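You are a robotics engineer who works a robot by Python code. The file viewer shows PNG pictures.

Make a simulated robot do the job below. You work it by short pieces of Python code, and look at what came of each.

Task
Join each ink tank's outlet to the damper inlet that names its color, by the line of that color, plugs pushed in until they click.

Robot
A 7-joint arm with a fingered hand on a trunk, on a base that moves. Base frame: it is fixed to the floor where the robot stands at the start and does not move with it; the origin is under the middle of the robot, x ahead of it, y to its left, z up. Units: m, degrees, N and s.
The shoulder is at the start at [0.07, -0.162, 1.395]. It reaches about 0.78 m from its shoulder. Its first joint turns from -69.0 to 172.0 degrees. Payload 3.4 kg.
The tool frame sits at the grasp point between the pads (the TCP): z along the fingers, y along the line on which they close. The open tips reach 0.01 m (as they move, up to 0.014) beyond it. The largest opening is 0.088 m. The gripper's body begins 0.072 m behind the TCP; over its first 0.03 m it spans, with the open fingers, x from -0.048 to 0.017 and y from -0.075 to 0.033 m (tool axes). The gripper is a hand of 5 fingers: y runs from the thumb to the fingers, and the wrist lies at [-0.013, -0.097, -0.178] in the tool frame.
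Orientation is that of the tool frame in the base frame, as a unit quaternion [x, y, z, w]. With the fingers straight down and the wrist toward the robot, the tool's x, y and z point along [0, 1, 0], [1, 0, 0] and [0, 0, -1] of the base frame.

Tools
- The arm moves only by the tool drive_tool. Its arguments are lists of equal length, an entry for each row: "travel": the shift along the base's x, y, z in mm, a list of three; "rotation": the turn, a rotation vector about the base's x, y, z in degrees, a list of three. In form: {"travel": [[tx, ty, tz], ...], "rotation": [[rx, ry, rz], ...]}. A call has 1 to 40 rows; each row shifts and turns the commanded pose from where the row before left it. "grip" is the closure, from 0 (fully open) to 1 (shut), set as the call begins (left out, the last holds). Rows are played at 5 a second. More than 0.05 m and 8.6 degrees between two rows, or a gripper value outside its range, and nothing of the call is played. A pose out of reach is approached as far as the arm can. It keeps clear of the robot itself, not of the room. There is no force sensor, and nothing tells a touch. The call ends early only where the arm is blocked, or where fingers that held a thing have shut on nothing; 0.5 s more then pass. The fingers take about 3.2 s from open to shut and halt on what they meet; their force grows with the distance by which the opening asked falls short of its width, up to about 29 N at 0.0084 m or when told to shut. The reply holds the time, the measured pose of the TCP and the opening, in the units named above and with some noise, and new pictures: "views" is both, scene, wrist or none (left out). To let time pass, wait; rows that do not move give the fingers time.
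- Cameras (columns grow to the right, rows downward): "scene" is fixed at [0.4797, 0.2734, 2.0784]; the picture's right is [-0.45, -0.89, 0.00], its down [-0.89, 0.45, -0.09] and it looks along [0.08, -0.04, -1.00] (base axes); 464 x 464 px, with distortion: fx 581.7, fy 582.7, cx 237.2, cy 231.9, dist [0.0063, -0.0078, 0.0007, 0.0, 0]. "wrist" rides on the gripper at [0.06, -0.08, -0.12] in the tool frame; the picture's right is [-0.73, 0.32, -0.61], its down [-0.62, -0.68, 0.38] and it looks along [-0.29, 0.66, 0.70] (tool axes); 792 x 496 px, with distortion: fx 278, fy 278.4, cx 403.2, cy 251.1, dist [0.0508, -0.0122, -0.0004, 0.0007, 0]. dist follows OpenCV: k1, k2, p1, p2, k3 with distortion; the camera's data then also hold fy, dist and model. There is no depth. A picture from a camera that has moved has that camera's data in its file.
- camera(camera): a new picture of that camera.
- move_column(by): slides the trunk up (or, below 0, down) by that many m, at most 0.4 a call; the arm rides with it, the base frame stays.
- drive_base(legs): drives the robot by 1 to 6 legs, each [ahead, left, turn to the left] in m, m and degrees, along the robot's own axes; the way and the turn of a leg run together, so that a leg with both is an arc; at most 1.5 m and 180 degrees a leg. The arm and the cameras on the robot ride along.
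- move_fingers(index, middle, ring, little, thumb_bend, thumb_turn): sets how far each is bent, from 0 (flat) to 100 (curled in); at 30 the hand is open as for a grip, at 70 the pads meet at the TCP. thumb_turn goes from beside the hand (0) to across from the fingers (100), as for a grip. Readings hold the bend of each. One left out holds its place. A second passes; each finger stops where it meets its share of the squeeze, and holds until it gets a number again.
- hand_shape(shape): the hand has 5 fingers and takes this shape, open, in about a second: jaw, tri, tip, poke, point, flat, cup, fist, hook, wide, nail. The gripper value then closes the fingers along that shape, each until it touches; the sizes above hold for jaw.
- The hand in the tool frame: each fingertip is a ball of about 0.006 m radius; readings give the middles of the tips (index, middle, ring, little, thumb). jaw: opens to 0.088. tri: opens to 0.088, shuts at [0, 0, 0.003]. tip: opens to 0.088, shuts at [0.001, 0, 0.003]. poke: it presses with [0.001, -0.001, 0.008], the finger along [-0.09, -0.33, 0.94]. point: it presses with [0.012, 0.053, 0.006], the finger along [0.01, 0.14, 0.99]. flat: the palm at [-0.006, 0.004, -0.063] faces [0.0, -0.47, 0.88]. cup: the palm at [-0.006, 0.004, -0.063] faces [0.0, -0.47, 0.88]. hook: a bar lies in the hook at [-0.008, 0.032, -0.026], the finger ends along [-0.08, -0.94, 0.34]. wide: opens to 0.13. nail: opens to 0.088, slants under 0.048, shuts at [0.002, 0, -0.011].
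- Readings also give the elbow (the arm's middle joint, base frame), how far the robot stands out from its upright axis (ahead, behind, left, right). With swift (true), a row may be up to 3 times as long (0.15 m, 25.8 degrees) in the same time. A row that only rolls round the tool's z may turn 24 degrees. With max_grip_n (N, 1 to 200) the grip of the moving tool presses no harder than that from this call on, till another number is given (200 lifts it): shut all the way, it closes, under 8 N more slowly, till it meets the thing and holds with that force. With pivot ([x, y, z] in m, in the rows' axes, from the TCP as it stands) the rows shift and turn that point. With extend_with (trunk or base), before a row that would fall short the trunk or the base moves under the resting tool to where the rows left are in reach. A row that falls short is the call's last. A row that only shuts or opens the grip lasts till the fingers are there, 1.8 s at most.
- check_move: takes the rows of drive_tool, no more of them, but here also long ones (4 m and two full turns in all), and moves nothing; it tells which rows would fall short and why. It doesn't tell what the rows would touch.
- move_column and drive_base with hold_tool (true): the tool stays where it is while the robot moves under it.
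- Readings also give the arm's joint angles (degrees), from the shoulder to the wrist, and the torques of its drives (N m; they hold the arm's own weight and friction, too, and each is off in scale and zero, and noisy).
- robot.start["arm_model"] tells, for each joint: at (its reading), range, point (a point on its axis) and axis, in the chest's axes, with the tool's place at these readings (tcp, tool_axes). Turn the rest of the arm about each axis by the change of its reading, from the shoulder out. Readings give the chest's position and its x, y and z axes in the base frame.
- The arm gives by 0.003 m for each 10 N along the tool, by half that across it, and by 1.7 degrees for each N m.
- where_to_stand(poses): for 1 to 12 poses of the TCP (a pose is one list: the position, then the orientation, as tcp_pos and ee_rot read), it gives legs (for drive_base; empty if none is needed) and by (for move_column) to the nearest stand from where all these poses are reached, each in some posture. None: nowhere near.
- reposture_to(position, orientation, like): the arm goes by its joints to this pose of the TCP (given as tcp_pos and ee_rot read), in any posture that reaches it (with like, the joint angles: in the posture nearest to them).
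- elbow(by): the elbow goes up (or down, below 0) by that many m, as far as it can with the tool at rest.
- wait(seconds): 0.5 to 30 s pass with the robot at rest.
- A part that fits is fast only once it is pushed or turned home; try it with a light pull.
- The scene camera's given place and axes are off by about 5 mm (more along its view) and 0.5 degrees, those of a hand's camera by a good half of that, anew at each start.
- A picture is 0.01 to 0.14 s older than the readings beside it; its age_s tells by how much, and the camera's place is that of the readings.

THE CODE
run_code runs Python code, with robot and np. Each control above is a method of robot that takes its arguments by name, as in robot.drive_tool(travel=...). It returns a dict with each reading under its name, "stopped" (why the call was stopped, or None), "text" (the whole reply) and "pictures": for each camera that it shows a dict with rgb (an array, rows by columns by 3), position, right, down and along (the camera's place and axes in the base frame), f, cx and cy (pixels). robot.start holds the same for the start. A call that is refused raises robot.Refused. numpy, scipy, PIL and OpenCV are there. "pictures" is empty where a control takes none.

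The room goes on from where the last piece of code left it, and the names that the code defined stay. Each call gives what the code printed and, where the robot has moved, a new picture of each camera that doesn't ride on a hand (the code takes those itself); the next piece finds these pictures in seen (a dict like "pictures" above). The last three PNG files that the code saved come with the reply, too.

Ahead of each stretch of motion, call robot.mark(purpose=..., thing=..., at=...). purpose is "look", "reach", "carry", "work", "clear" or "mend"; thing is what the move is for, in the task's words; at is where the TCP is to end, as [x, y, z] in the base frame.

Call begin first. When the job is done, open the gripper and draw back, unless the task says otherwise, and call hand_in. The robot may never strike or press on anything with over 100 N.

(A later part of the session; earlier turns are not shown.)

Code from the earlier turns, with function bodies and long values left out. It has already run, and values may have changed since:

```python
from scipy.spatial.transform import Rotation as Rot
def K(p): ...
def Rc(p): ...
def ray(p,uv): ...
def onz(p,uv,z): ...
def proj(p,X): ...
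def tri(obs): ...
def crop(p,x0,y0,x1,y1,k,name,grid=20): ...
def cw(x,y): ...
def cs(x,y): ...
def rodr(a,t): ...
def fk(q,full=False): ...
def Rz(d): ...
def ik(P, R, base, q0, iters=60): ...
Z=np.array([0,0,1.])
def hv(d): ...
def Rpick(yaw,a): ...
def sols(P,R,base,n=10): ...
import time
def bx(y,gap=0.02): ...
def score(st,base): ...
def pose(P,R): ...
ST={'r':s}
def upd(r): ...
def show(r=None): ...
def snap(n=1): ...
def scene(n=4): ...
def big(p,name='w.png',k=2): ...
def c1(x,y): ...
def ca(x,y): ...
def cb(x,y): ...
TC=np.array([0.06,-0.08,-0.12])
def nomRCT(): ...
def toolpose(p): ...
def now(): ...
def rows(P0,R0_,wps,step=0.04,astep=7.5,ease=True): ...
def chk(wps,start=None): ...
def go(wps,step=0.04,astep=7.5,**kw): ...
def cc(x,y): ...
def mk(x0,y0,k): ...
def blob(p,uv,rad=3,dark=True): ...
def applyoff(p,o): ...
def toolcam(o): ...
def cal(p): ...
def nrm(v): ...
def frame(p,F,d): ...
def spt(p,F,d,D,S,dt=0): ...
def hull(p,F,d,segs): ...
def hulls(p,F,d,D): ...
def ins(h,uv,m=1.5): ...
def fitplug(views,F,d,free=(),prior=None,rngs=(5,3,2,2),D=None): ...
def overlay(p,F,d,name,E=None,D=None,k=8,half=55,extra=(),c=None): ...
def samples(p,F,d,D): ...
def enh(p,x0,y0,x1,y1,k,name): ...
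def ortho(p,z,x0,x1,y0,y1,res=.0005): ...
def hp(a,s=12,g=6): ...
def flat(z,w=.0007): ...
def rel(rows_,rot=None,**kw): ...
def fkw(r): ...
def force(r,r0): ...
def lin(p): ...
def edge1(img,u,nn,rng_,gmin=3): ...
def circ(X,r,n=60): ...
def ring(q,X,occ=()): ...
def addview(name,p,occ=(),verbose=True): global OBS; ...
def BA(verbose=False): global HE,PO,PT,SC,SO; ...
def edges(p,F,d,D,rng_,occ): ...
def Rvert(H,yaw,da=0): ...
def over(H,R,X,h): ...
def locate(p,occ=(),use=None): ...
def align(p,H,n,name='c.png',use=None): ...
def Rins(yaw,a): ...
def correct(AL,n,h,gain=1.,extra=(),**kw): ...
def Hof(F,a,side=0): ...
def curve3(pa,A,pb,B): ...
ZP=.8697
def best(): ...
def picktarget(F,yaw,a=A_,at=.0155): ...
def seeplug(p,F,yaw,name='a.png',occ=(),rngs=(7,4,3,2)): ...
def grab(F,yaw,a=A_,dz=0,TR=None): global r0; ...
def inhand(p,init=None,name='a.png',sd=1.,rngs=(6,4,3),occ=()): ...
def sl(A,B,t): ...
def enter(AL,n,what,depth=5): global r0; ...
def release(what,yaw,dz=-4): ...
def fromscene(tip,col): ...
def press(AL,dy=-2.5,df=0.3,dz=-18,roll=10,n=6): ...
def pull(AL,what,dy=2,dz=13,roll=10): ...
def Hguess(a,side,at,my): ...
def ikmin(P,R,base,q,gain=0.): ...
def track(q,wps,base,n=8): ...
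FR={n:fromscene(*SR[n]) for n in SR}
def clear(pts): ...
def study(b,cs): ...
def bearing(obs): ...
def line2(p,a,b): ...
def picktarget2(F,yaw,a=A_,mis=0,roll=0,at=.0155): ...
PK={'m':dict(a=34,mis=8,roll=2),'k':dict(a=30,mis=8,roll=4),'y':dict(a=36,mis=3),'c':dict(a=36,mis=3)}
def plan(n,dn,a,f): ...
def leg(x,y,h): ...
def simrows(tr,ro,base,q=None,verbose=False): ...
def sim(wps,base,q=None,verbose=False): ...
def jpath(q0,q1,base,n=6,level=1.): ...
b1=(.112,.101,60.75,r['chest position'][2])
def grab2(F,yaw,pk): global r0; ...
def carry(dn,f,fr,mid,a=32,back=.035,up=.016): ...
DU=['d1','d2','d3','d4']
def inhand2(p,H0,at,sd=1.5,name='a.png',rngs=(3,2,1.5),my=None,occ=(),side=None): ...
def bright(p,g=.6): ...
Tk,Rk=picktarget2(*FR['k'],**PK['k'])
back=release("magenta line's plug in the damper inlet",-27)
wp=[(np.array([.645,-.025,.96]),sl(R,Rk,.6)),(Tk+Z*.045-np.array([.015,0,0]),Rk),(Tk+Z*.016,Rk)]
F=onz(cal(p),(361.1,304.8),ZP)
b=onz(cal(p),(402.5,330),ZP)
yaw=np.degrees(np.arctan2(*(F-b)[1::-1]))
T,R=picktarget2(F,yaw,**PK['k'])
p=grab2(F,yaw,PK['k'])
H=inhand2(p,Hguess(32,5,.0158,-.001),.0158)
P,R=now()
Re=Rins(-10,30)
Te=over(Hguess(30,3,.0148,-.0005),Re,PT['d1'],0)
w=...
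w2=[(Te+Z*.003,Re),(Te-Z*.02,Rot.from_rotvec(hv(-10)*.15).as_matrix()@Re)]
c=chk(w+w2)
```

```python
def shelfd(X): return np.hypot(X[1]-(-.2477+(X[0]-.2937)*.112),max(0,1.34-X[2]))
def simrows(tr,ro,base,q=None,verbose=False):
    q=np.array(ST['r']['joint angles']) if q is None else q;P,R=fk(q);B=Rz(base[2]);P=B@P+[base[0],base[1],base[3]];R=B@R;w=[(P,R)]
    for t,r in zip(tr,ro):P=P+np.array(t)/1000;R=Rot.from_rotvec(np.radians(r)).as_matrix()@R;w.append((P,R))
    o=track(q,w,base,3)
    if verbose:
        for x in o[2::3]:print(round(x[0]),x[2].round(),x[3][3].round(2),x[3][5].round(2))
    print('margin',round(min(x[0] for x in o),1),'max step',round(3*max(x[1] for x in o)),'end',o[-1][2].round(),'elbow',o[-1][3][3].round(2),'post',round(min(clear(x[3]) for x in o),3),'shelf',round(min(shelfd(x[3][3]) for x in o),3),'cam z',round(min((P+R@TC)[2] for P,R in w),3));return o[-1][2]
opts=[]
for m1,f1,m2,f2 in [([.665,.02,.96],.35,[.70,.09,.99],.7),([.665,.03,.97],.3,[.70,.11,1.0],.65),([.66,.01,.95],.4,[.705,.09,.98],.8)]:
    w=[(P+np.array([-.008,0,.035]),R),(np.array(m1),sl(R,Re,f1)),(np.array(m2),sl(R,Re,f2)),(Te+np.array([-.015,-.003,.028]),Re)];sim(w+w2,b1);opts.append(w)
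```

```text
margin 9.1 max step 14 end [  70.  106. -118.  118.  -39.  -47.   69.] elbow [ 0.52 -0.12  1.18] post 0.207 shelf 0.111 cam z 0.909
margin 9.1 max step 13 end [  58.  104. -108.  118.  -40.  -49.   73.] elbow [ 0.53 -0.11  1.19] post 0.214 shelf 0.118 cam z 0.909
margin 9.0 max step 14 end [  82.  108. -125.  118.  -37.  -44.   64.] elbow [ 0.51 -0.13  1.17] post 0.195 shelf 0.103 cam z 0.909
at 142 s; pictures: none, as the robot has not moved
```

```python
w=opts[1];c=chk(w+w2);assert 'would fall short' not in c
robot.mark(purpose='carry',thing="black line's right plug to the BLACK damper inlet",at=w2[0][0].tolist())
p=go(w,max_grip_n=20);time.sleep(.5);p=snap(2);big(bright(p,.8));print(ST['r']['fingertips'][0],ST['r']['fingertips'][4]);H=inhand2(bright(p),H,.0148,rngs=(5,3,2));AL=align(p,H,'d1',use=DU)
```

```text
every row is in reach
fingertips at the last pose, as now bent (base frame): [[0.749, 0.155, 0.911], [0.708, 0.143, 0.938], [0.71, 0.138, 0.952], [0.709, 0.135, 0.963], [0.744, 0.132, 0.908]]
18 rows; err mm [-0.2 -0.1 -2.7] deg [ 0.39 -0.25 -0.13]
t 145.8 tcp [0.7289, 0.1419, 0.958] [0.079, 0.862, -0.042, 0.5] gap 0.0113 q [54.0, 111.5, -94.4, 128.6, -18.4, -46.3, 49.8] tau [1.25, 9.02, 4.36, 0.78, -0.4, -0.16, 0.09] elbow [0.51, -0.1255, 1.223] chest [0.1119, 0.0999, 1.1743] [0.1113, 0.0987, 60.7]
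[0.0011, 0.0105, 0.0034] [0.0001, -0.0121, 0.0018]
in hand F [13.7 -1.3 10.3] a 34.7 side 1.6 pinch at 14.5 e 0.21 32
rings ['d1', 'd2'] corr [ 0.64 -0.22  0.97] [0.01 0.02 0.  ] res [ 0.    0.05  0.01 -0.05]
tip - socket mm [-12.1  -4.2  26.1] lean deg [5.2 1.2]
at 146 s; pictures: scene, w.png, a.png, c.png
```

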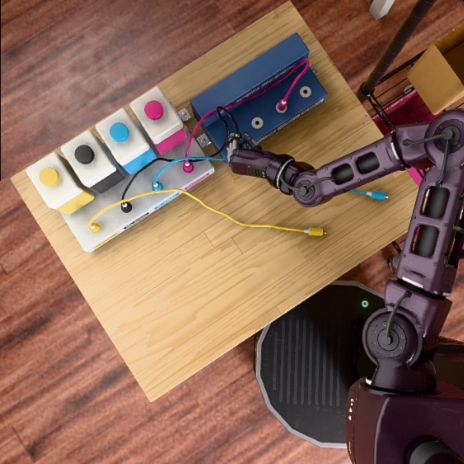

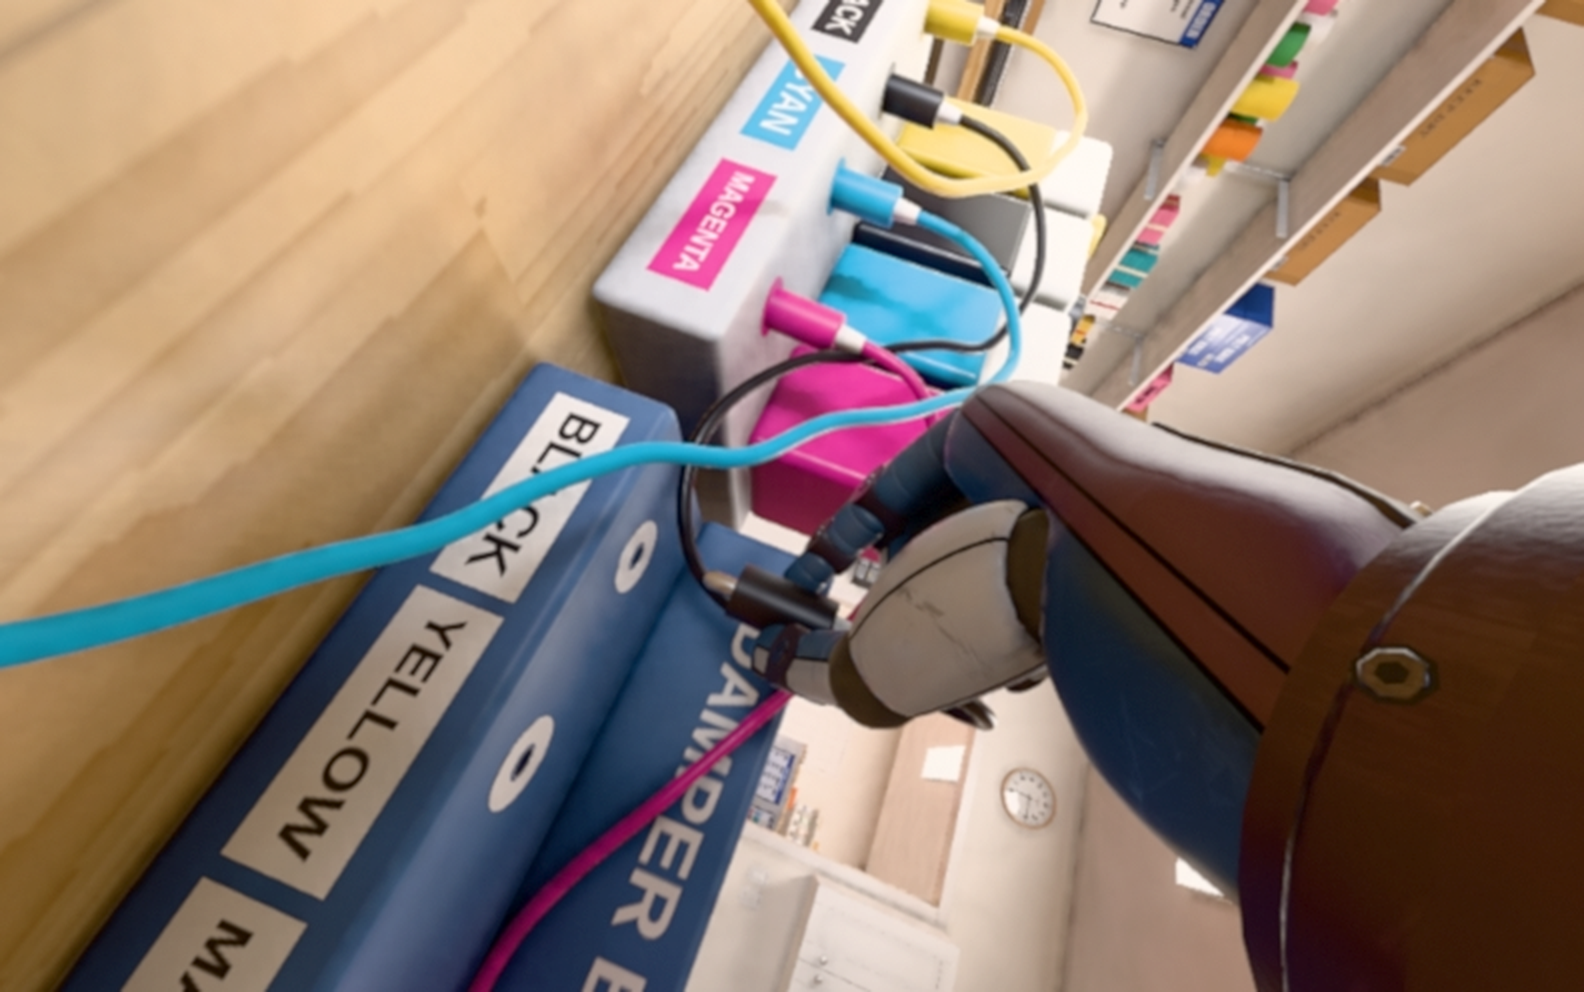

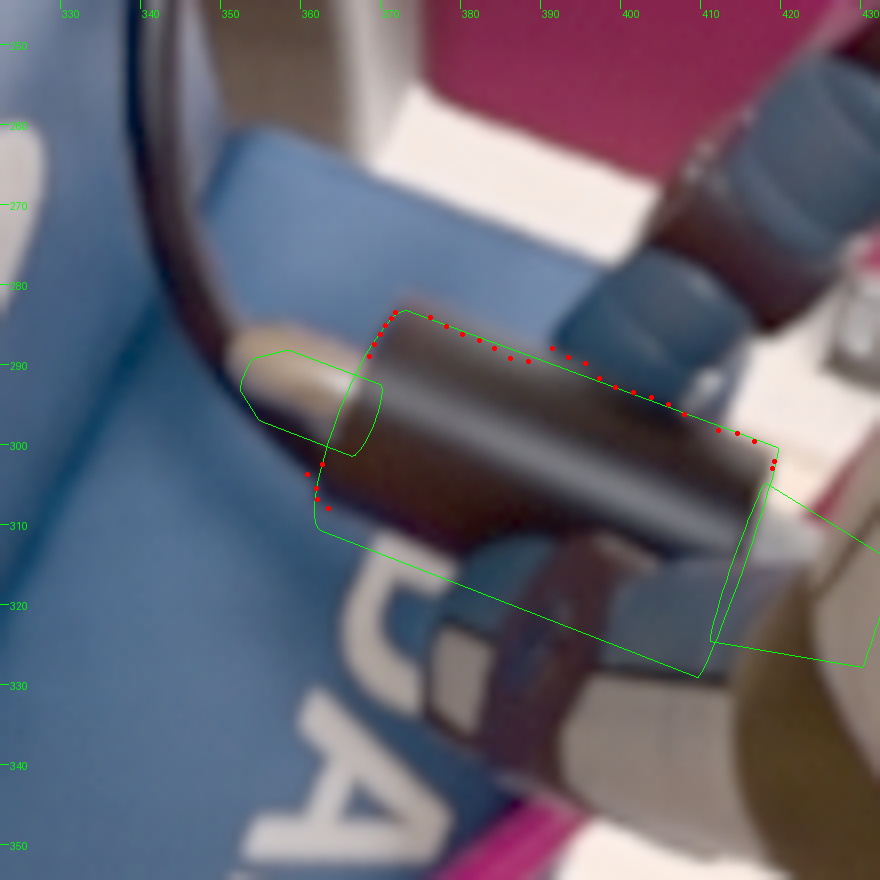

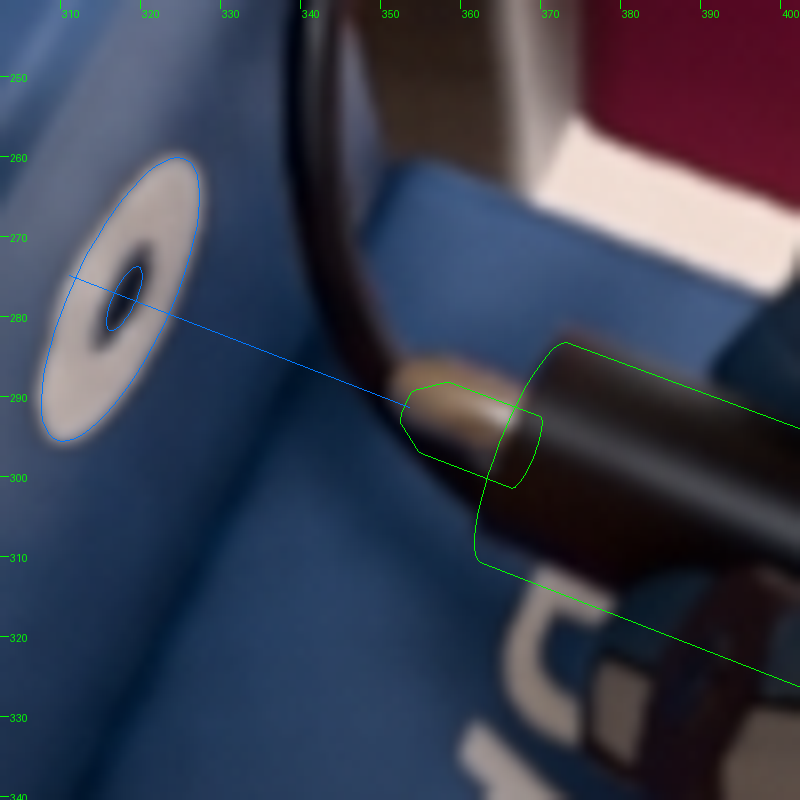

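```python
import inspect
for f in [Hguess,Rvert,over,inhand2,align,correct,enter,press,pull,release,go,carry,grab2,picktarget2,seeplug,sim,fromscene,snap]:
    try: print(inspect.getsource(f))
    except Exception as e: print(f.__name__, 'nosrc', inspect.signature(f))
print(now())
p=snap('a.png')
```

```text
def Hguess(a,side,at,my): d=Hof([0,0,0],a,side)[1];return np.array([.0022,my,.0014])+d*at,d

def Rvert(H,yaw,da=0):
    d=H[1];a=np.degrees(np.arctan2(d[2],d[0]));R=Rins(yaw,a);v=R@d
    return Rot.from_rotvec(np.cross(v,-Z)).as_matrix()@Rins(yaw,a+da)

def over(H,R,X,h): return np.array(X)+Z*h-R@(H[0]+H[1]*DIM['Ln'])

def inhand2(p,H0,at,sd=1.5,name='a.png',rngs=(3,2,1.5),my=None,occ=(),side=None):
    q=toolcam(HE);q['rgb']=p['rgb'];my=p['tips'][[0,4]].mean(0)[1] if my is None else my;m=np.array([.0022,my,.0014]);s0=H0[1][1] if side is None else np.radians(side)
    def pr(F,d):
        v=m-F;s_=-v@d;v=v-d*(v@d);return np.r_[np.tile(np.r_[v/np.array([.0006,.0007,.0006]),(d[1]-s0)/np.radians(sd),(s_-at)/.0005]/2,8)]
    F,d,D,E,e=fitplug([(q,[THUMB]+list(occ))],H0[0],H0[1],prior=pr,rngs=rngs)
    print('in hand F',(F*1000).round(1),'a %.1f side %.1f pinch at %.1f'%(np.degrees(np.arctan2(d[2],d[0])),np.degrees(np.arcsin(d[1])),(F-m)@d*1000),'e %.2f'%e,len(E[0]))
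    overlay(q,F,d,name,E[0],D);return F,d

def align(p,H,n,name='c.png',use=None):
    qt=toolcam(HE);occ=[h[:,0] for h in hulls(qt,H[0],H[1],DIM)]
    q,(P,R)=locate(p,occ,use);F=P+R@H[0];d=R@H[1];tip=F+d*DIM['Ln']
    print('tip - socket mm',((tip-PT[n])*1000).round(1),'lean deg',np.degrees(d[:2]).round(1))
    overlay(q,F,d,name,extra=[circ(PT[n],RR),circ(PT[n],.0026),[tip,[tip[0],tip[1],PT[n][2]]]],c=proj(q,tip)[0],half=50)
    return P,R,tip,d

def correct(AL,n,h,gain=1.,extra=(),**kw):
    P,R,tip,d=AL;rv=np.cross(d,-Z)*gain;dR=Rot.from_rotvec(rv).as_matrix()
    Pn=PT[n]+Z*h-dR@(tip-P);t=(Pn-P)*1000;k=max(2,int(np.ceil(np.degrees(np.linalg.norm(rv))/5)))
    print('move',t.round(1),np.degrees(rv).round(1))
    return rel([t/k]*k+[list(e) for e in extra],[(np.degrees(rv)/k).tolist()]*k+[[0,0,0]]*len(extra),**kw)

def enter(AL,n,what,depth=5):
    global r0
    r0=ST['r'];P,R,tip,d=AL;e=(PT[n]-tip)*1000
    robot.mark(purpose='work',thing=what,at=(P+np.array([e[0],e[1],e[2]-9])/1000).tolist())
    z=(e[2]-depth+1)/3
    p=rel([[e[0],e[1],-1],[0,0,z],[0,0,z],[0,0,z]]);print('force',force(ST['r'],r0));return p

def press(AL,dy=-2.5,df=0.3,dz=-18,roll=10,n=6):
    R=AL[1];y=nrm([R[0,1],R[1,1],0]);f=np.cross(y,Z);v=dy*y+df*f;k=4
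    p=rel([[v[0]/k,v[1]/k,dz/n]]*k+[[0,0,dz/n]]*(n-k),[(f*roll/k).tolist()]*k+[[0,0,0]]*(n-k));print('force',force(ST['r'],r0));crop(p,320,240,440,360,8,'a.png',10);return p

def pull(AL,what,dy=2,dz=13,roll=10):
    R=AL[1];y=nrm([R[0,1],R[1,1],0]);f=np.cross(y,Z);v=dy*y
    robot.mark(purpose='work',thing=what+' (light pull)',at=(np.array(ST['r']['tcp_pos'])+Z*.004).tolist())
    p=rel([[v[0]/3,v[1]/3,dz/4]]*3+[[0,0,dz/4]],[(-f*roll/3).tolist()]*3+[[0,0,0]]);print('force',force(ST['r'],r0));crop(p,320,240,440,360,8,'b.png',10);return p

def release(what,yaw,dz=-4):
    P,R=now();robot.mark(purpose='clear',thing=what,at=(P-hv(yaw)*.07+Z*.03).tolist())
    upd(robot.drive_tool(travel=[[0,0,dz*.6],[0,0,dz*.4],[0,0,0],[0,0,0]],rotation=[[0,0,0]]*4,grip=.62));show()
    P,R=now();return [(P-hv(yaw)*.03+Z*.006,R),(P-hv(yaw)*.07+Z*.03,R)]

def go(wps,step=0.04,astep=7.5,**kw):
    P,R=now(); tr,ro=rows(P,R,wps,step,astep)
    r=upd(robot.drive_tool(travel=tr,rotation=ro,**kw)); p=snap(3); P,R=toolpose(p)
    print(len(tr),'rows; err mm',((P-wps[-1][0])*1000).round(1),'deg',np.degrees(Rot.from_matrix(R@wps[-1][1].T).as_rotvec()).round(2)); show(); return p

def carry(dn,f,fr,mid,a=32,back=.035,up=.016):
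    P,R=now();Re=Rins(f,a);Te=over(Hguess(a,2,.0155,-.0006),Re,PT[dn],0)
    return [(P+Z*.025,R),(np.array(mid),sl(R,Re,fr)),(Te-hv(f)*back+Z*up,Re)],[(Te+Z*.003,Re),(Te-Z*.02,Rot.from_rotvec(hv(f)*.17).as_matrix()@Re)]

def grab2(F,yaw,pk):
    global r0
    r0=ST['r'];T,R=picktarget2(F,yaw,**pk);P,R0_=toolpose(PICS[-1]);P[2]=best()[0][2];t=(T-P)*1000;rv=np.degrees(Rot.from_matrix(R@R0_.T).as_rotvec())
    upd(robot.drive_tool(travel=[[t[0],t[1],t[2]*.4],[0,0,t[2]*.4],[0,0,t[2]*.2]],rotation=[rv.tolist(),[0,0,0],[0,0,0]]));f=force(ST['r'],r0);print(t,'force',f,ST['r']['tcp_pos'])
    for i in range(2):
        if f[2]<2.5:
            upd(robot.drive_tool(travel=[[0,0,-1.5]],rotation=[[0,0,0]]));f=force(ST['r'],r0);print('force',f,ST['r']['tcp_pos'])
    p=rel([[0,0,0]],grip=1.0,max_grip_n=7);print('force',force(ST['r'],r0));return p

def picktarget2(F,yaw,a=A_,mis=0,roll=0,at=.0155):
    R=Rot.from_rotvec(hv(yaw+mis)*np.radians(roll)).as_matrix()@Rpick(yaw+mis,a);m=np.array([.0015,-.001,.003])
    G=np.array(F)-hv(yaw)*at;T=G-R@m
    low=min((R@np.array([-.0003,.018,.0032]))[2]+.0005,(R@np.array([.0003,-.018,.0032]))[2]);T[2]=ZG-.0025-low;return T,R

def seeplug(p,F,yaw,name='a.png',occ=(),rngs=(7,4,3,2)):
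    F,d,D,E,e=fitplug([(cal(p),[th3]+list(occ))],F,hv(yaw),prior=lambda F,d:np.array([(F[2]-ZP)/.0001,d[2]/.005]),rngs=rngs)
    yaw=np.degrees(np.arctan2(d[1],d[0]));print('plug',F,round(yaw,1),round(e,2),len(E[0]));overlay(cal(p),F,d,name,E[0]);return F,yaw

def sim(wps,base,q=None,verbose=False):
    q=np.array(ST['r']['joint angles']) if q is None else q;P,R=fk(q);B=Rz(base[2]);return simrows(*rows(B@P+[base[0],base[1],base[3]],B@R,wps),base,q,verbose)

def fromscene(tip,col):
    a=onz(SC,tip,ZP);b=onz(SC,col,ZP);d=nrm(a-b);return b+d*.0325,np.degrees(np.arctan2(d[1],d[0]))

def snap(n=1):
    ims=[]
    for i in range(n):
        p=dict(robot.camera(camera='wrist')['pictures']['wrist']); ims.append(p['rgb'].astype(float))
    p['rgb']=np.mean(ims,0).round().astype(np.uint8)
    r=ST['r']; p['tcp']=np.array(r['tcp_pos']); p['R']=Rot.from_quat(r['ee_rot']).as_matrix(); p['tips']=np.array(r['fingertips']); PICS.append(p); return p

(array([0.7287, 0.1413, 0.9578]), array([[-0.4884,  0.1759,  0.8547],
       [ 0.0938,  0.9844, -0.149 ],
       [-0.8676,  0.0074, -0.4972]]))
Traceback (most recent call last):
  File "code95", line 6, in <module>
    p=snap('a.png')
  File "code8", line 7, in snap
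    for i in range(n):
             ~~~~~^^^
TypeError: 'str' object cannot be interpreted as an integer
at 146 s; pictures: none, as the robot has not moved
```

```python
p=snap(4)
big(p,'b.png')
H=Hguess(30.5,2.5,.015,-.0006)
q=toolcam(HE);q['rgb']=p['rgb'];overlay(q,H[0],H[1],'a.png')
AL=align(p,H,'d1',use=DU)
print(DU)
```

```text
rings ['d1', 'd2'] corr [ 0.64 -0.22  0.97] [0.01 0.02 0.  ] res [ 0.    0.05  0.01 -0.05]
tip - socket mm [-14.2  -2.3  25.5] lean deg [1.2 2.8]
['d1', 'd2', 'd3', 'd4']
at 146 s; pictures: b.png, a.png, c.png
```

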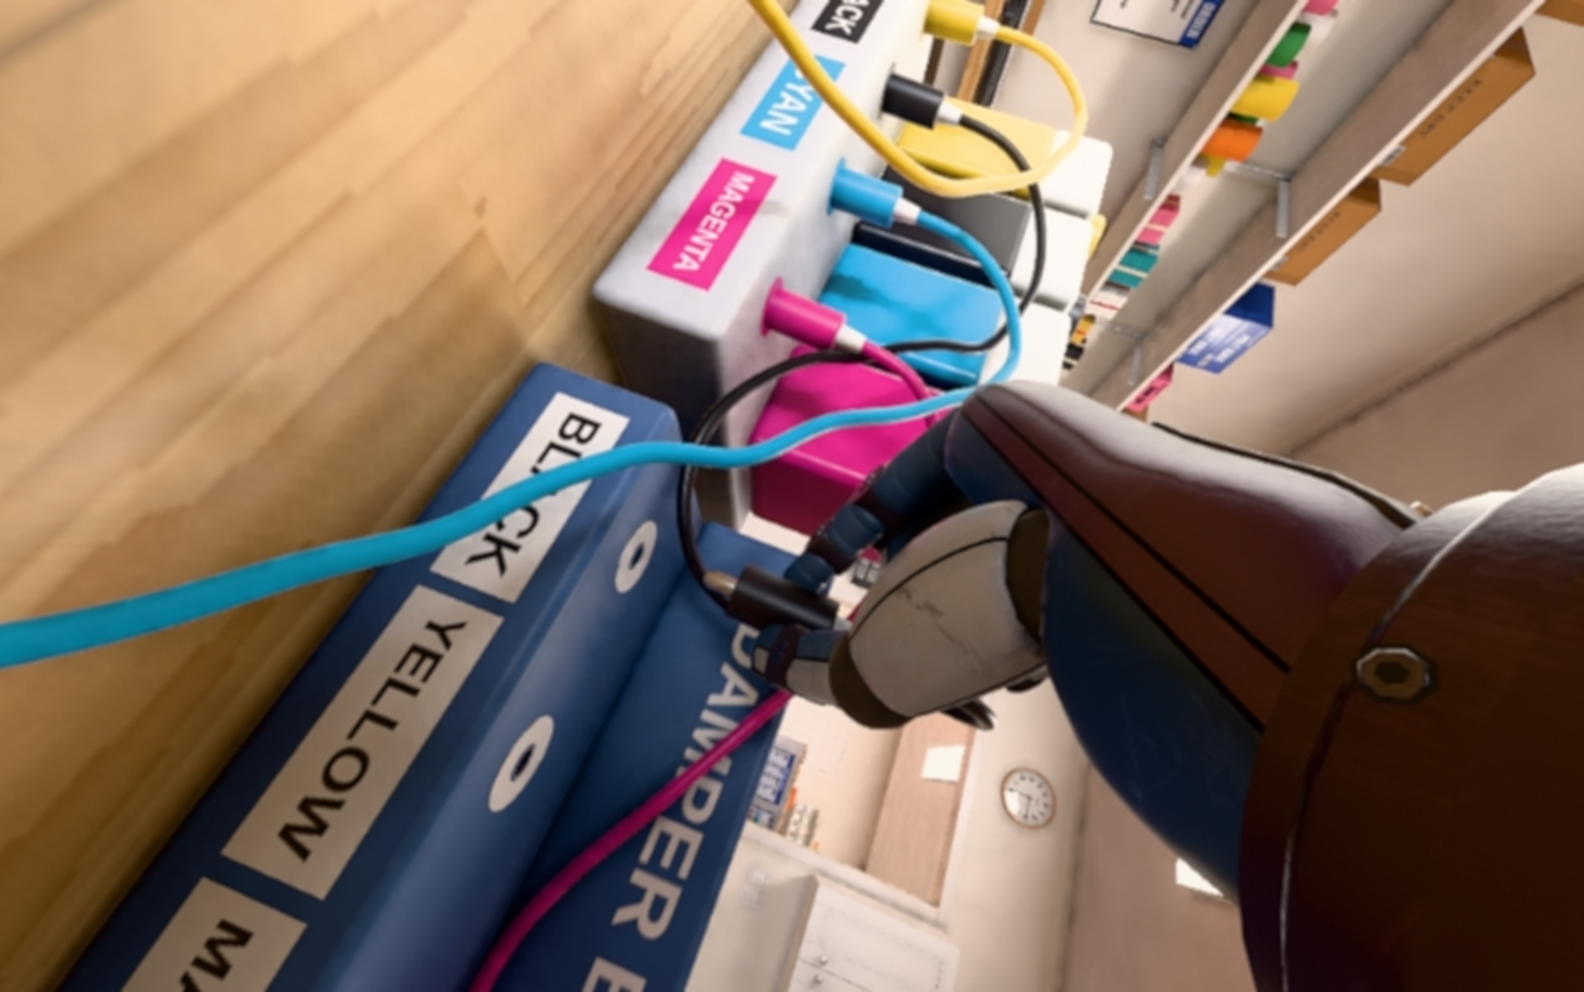

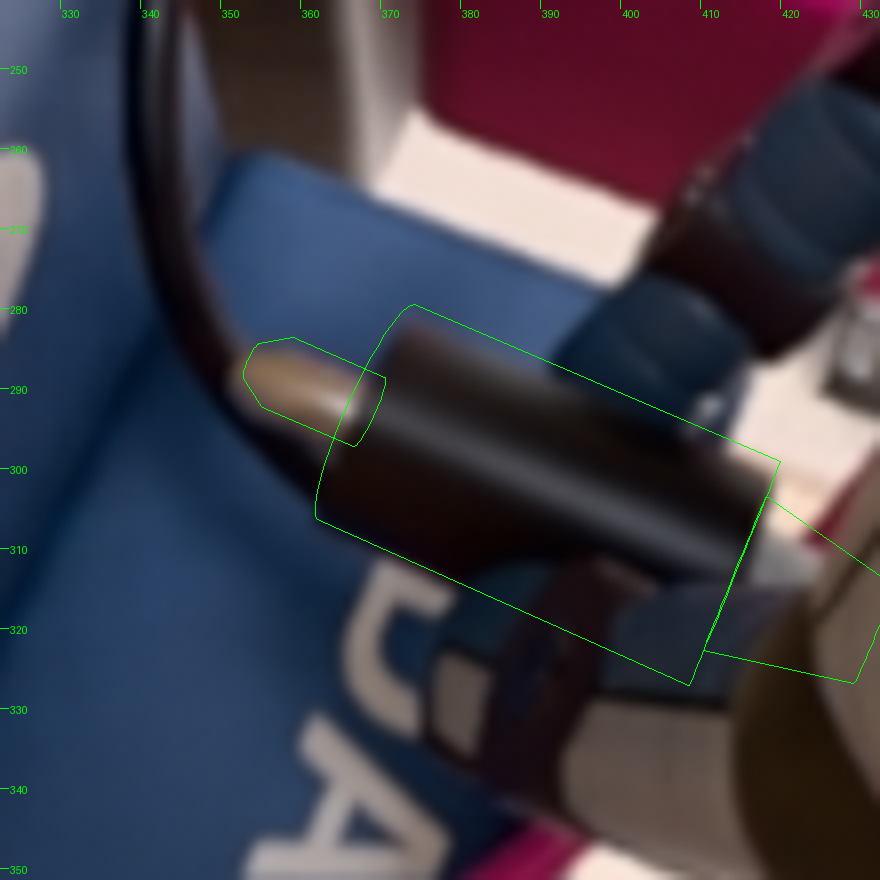

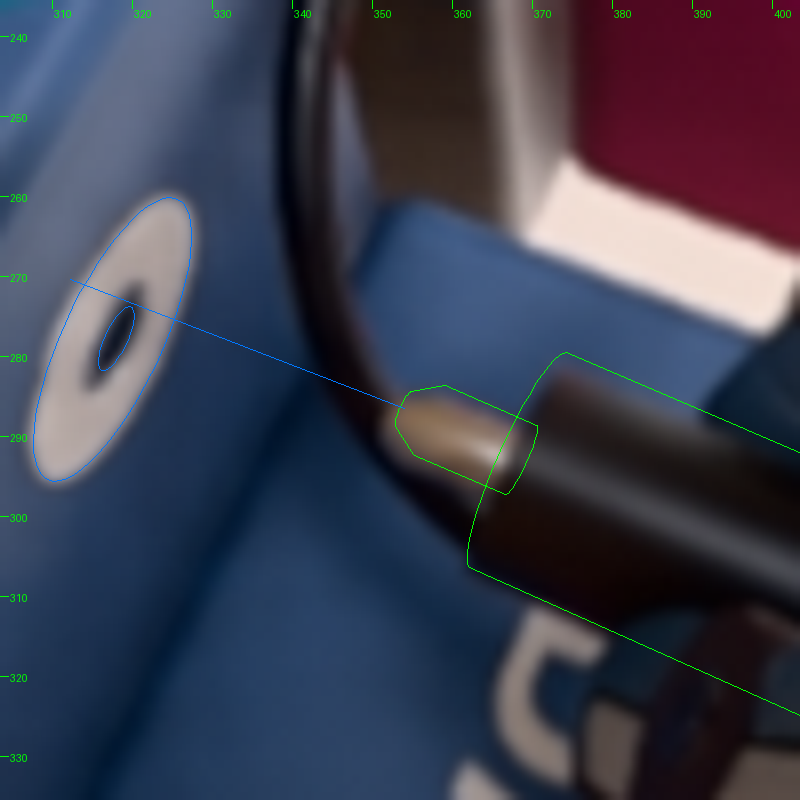

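```python
H=Hguess(32.3,2.,.0157,-.0008)
pb=bright(p)
q=toolcam(HE);q['rgb']=pb['rgb'];overlay(q,H[0],H[1],'b.png')
H2=inhand2(pb,H,.0157,rngs=(1.5,1.2),side=2.)
```

```text
in hand F [15.9 -0.6  8.4] a 26.2 side 2.3 pinch at 15.4 e 0.10 21
at 146 s; pictures: b.png, a.png
```

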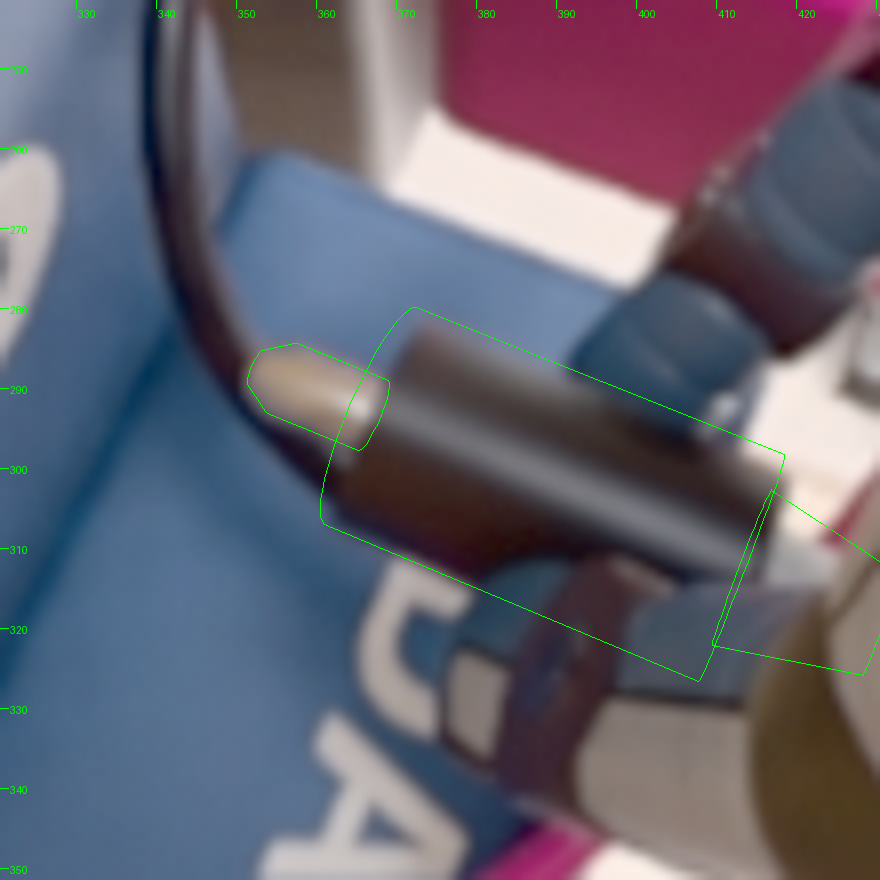

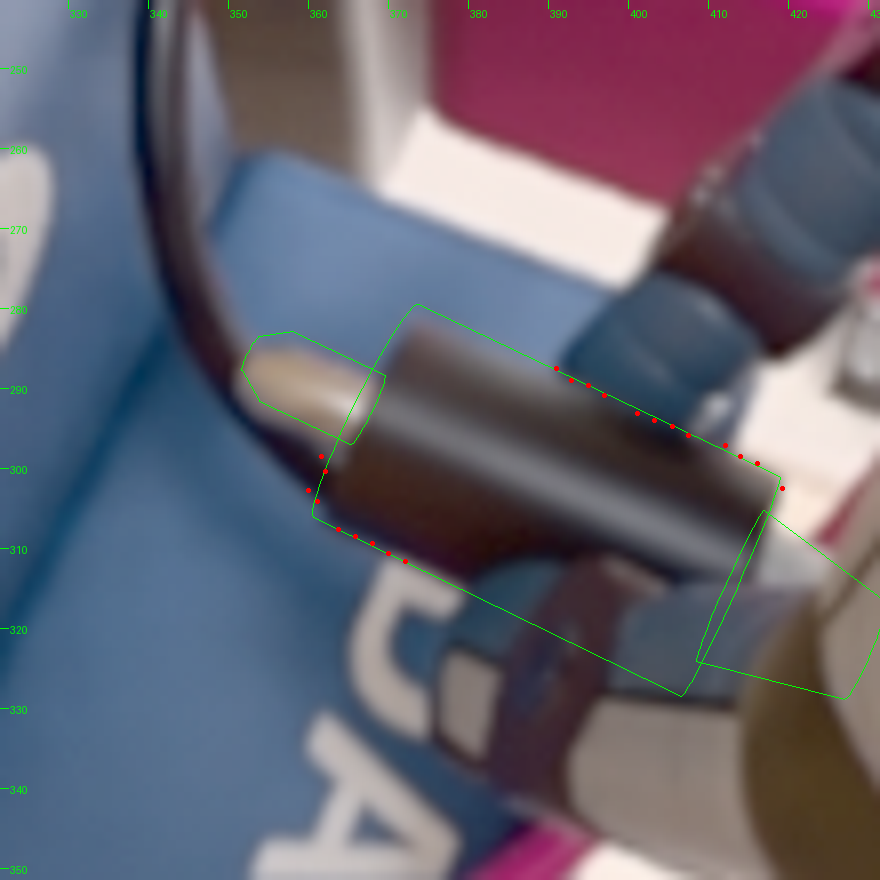

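```python
H=Hguess(31,2.,.0155,-.001);H=(H[0]+np.array([-.0002,0,.0003]),H[1])
AL=align(p,H,'d1',use=DU)
R=Rvert(Hguess(31,1,.0155,-.001),-10);T=over(H,R,PT['d1'],.0045)+(toolpose(p)[0]-AL[0])
robot.mark(purpose='carry',thing='black line, damper-side plug',at=T.tolist())
p=go([(T,R)],step=.014)
import time;time.sleep(.5);p=snap(4)
H2=inhand2(bright(p),H,.0155,rngs=(1.5,1.2),side=2.)
AL=align(p,H,'d1',use=DU);big(p,'b.png')
```

```text
rings ['d1', 'd2'] corr [ 0.64 -0.22  0.97] [0.01 0.02 0.  ] res [ 0.    0.05  0.01 -0.05]
tip - socket mm [-13.8  -3.   25. ] lean deg [1.6 2.2]
2 rows; err mm [0.5 0.2 1.8] deg [ 0.04 -0.02 -0.14]
t 146.6 tcp [0.7436, 0.1458, 0.9373] [0.074, 0.867, -0.05, 0.49] gap 0.0116 q [53.3, 108.0, -94.8, 123.5, -17.8, -44.2, 50.2] tau [1.29, 8.29, 4.46, 1.06, -0.44, -0.29, 0.1] elbow [0.5232, -0.114, 1.2132] chest [0.1121, 0.0998, 1.1743] [0.1113, 0.0987, 60.7]
in hand F [14.4 -1.2  9.8] a 33.6 side 1.8 pinch at 14.8 e 0.08 30
rings ['d1', 'd2'] corr [-0.76 -1.07 -0.  ] [ 0.01 -0.    0.04] res [ 0.1   0.04 -0.11 -0.06]
tip - socket mm [-0.6 -0.1  4.7] lean deg [0.2 1. ]
at 147 s; pictures: scene, a.png, c.png, b.png
```

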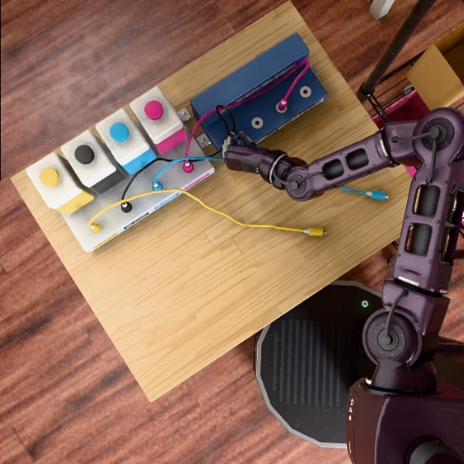

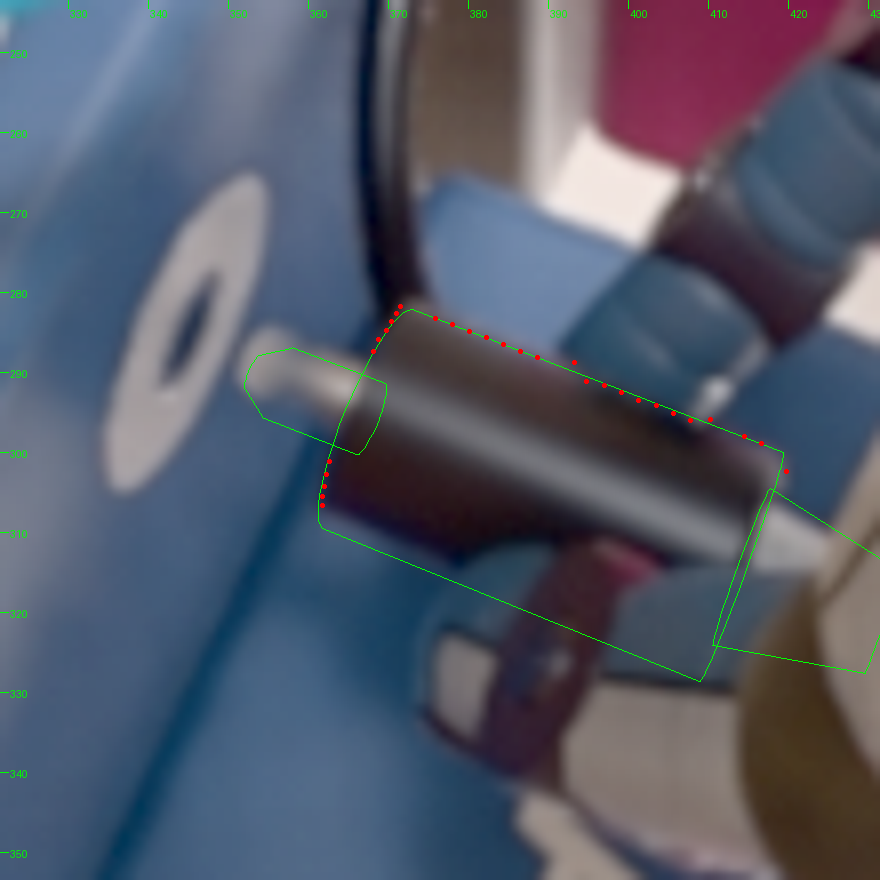

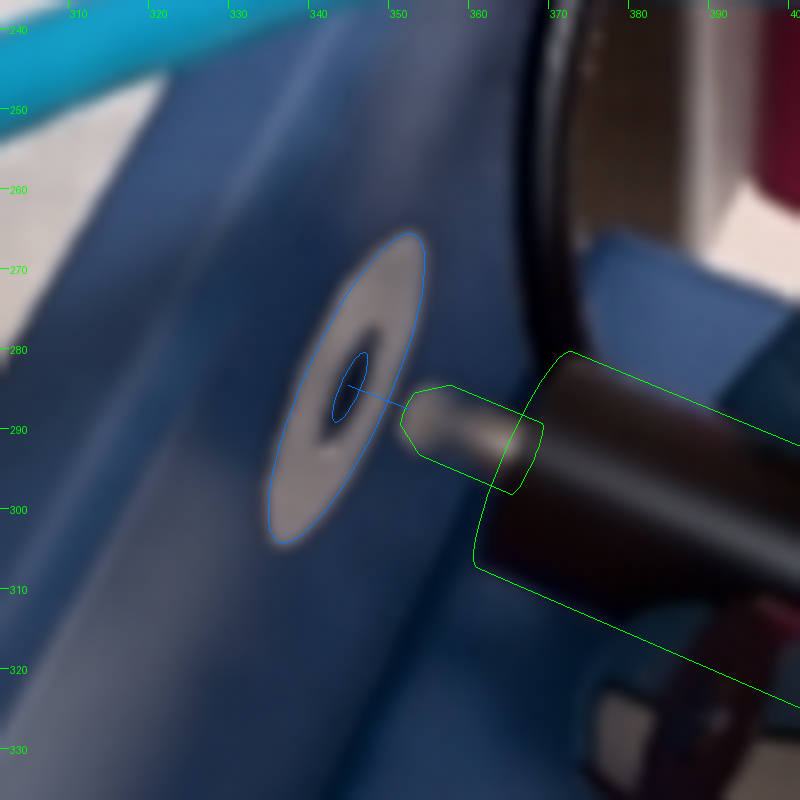

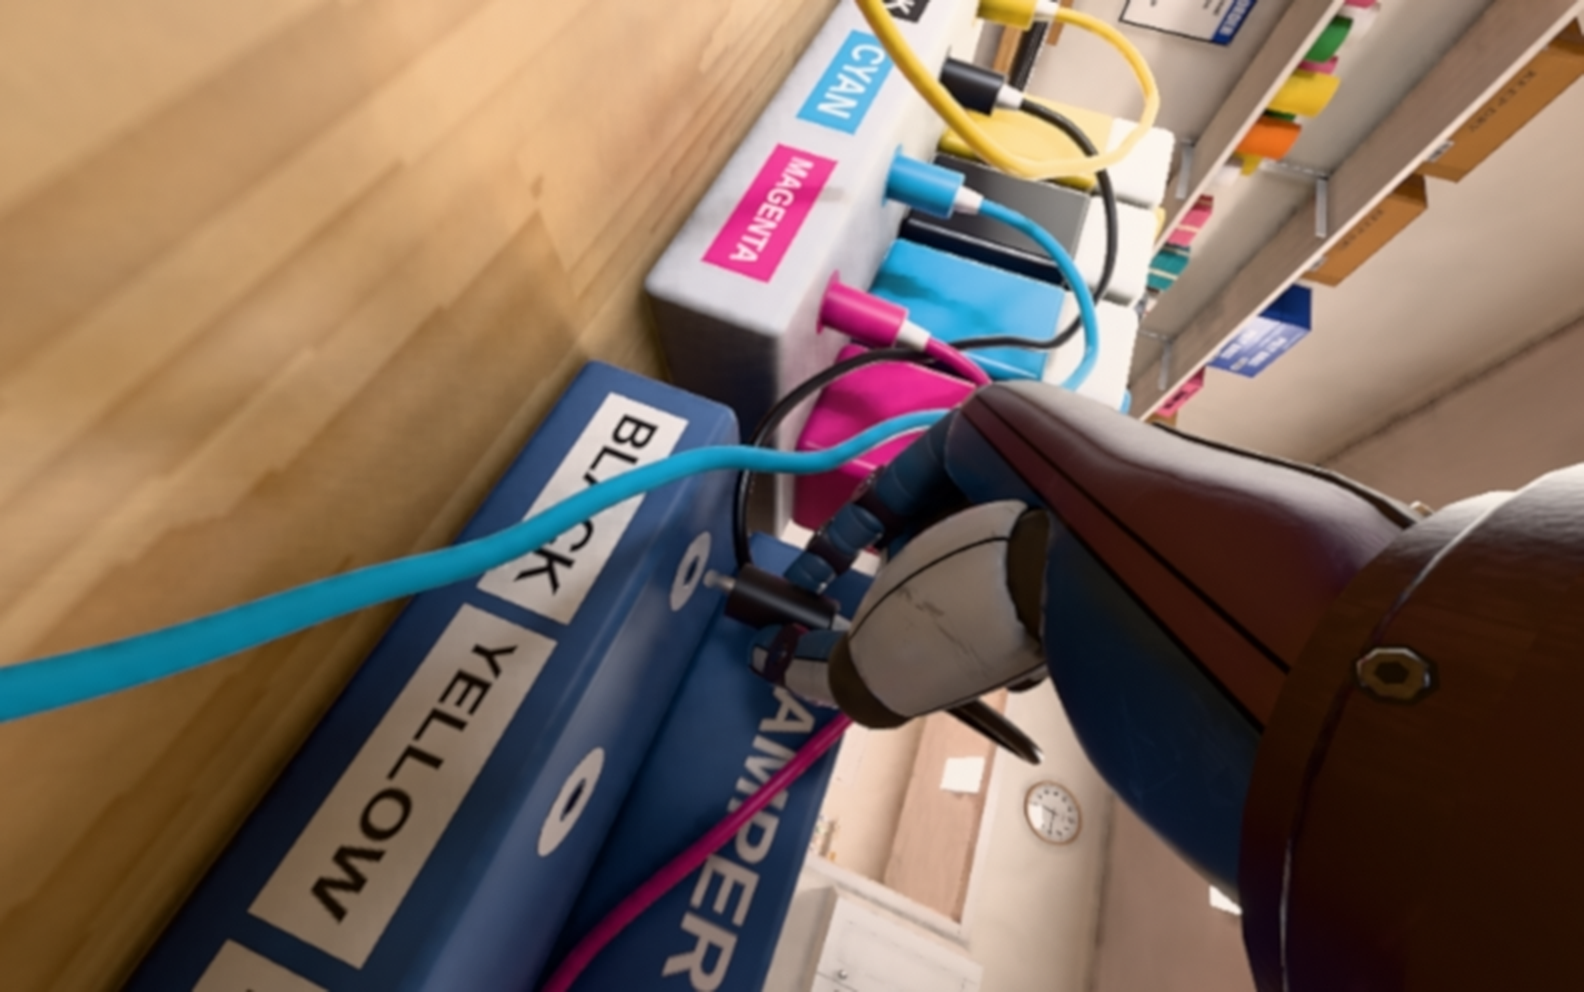

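```python
what='black line, damper-side plug'
p=enter(AL,'d1',what)
time.sleep(.4);p=snap(4);crop(bright(p),320,240,440,360,8,'a.png',10)
```

```text
t 148.3 tcp [0.7448, 0.1444, 0.9275] [0.072, 0.867, -0.05, 0.49] gap 0.0107 q [53.3, 106.8, -96.4, 122.4, -19.8, -44.7, 51.9] tau [1.74, 9.66, 5.12, 0.97, -0.5, -0.4, 0.05] elbow [0.5238, -0.108, 1.2068] chest [0.1118, 0.1004, 1.1742] [0.1113, 0.0988, 60.7]
cam tcp [0.7444 0.145  0.9285] fk [0.741  0.1466 0.9299] tips [0.0011, 0.0105, 0.0034] [-0.0023, -0.0107, 0.0024] [65.0, 100.0, 100.0, 100.0, 65.0, 100.0]
force [ 0.9357  0.8582 -2.1453]
at 148 s; pictures: scene, a.png
```

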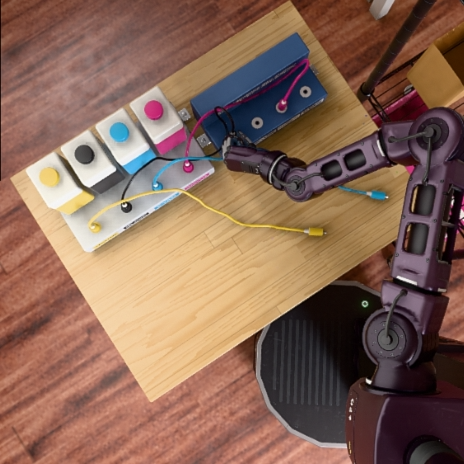

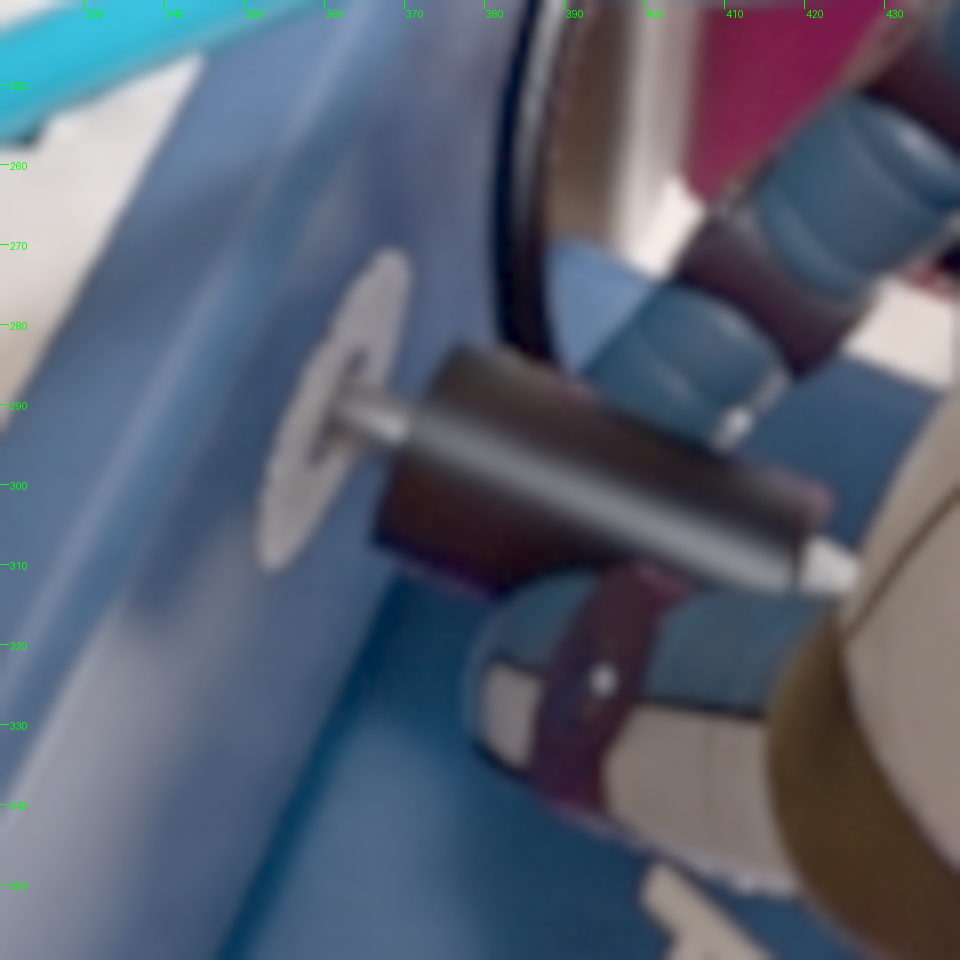

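```python
p=press(AL,dy=-1.8,df=.3,dz=-18,roll=9)
crop(bright(p),320,240,440,360,8,'a.png',10)
```

```text
t 150.0 tcp [0.7409, 0.1442, 0.9175] [0.111, 0.86, 0.021, 0.497] gap 0.0075 q [59.3, 105.4, -107.6, 119.3, -37.3, -47.3, 70.5] tau [-2.34, 6.02, -0.6, -0.03, 1.06, 0.91, 0.19] elbow [0.5265, -0.1098, 1.1917] chest [0.1101, 0.1007, 1.1724] [0.1113, 0.0987, 60.7]
cam tcp [0.7427 0.1445 0.9184] fk [0.7422 0.1471 0.9189] tips [-0.0002, 0.0112, 0.0049] [-0.0075, -0.0088, 0.0009] [64.0, 100.0, 100.0, 100.0, 66.0, 100.0]
force [-3.0811  1.3589 13.551 ]
at 150 s; pictures: scene, a.png
```

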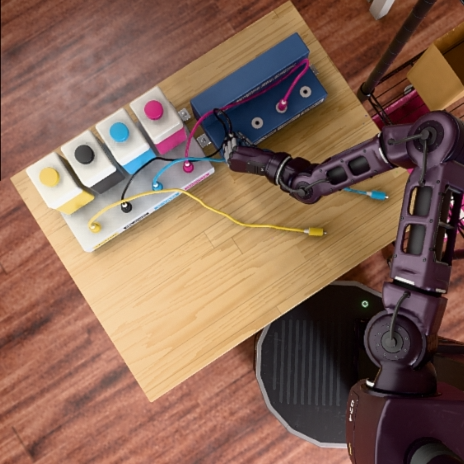

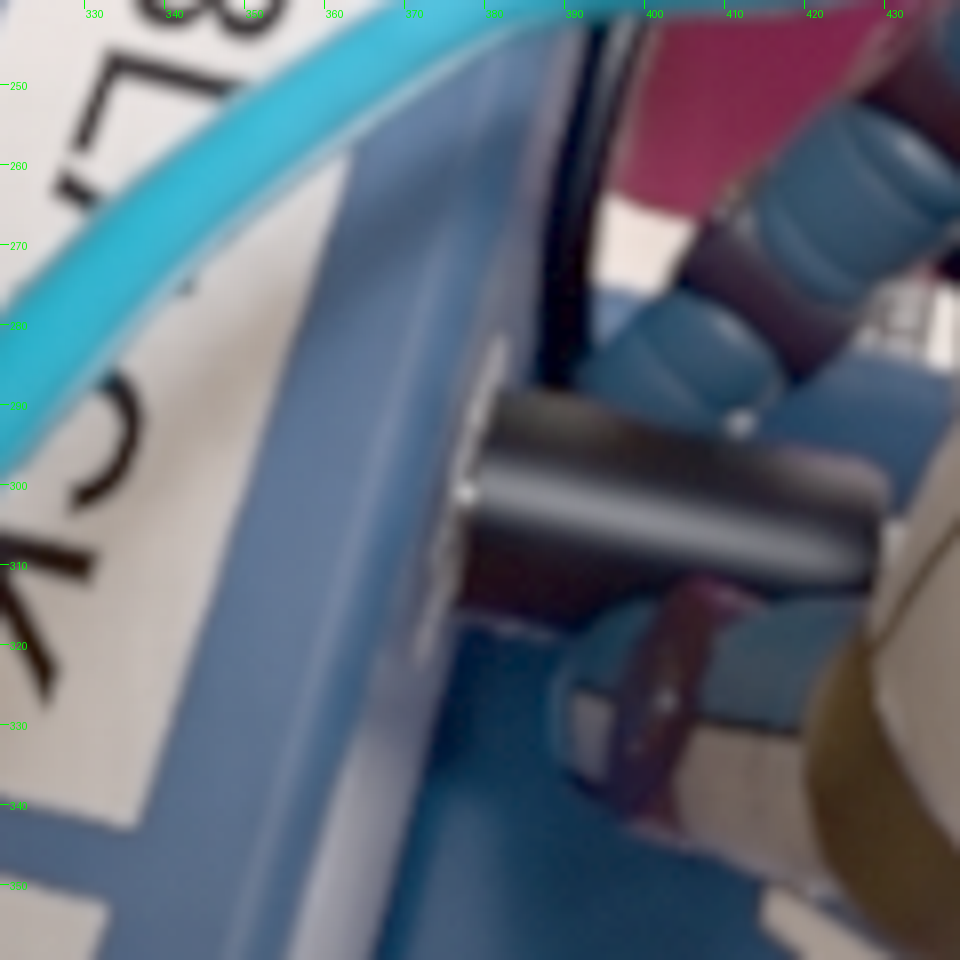

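```python
p=pull(AL,what,dy=1,dz=14.5,roll=7)
crop(bright(p),320,240,440,360,8,'b.png',10)
```

```text
t 151.2 tcp [0.7438, 0.1441, 0.9223] [0.08, 0.867, -0.038, 0.49] gap 0.0072 q [56.3, 106.7, -100.1, 121.9, -23.2, -44.6, 55.1] tau [2.8, 10.5, 7.16, -0.08, -0.99, -1.52, -0.14] elbow [0.5255, -0.111, 1.2026] chest [0.1127, 0.1005, 1.1719] [0.1113, 0.0987, 60.7]
cam tcp [0.7452 0.1451 0.9225] fk [0.7406 0.1465 0.9269] tips [0.0013, 0.0111, 0.0043] [-0.0006, -0.0106, 0.0025] [64.0, 100.0, 100.0, 100.0, 66.0, 100.0]
force [-1.8215  1.7534 -7.0359]
at 151 s; pictures: scene, b.png
```

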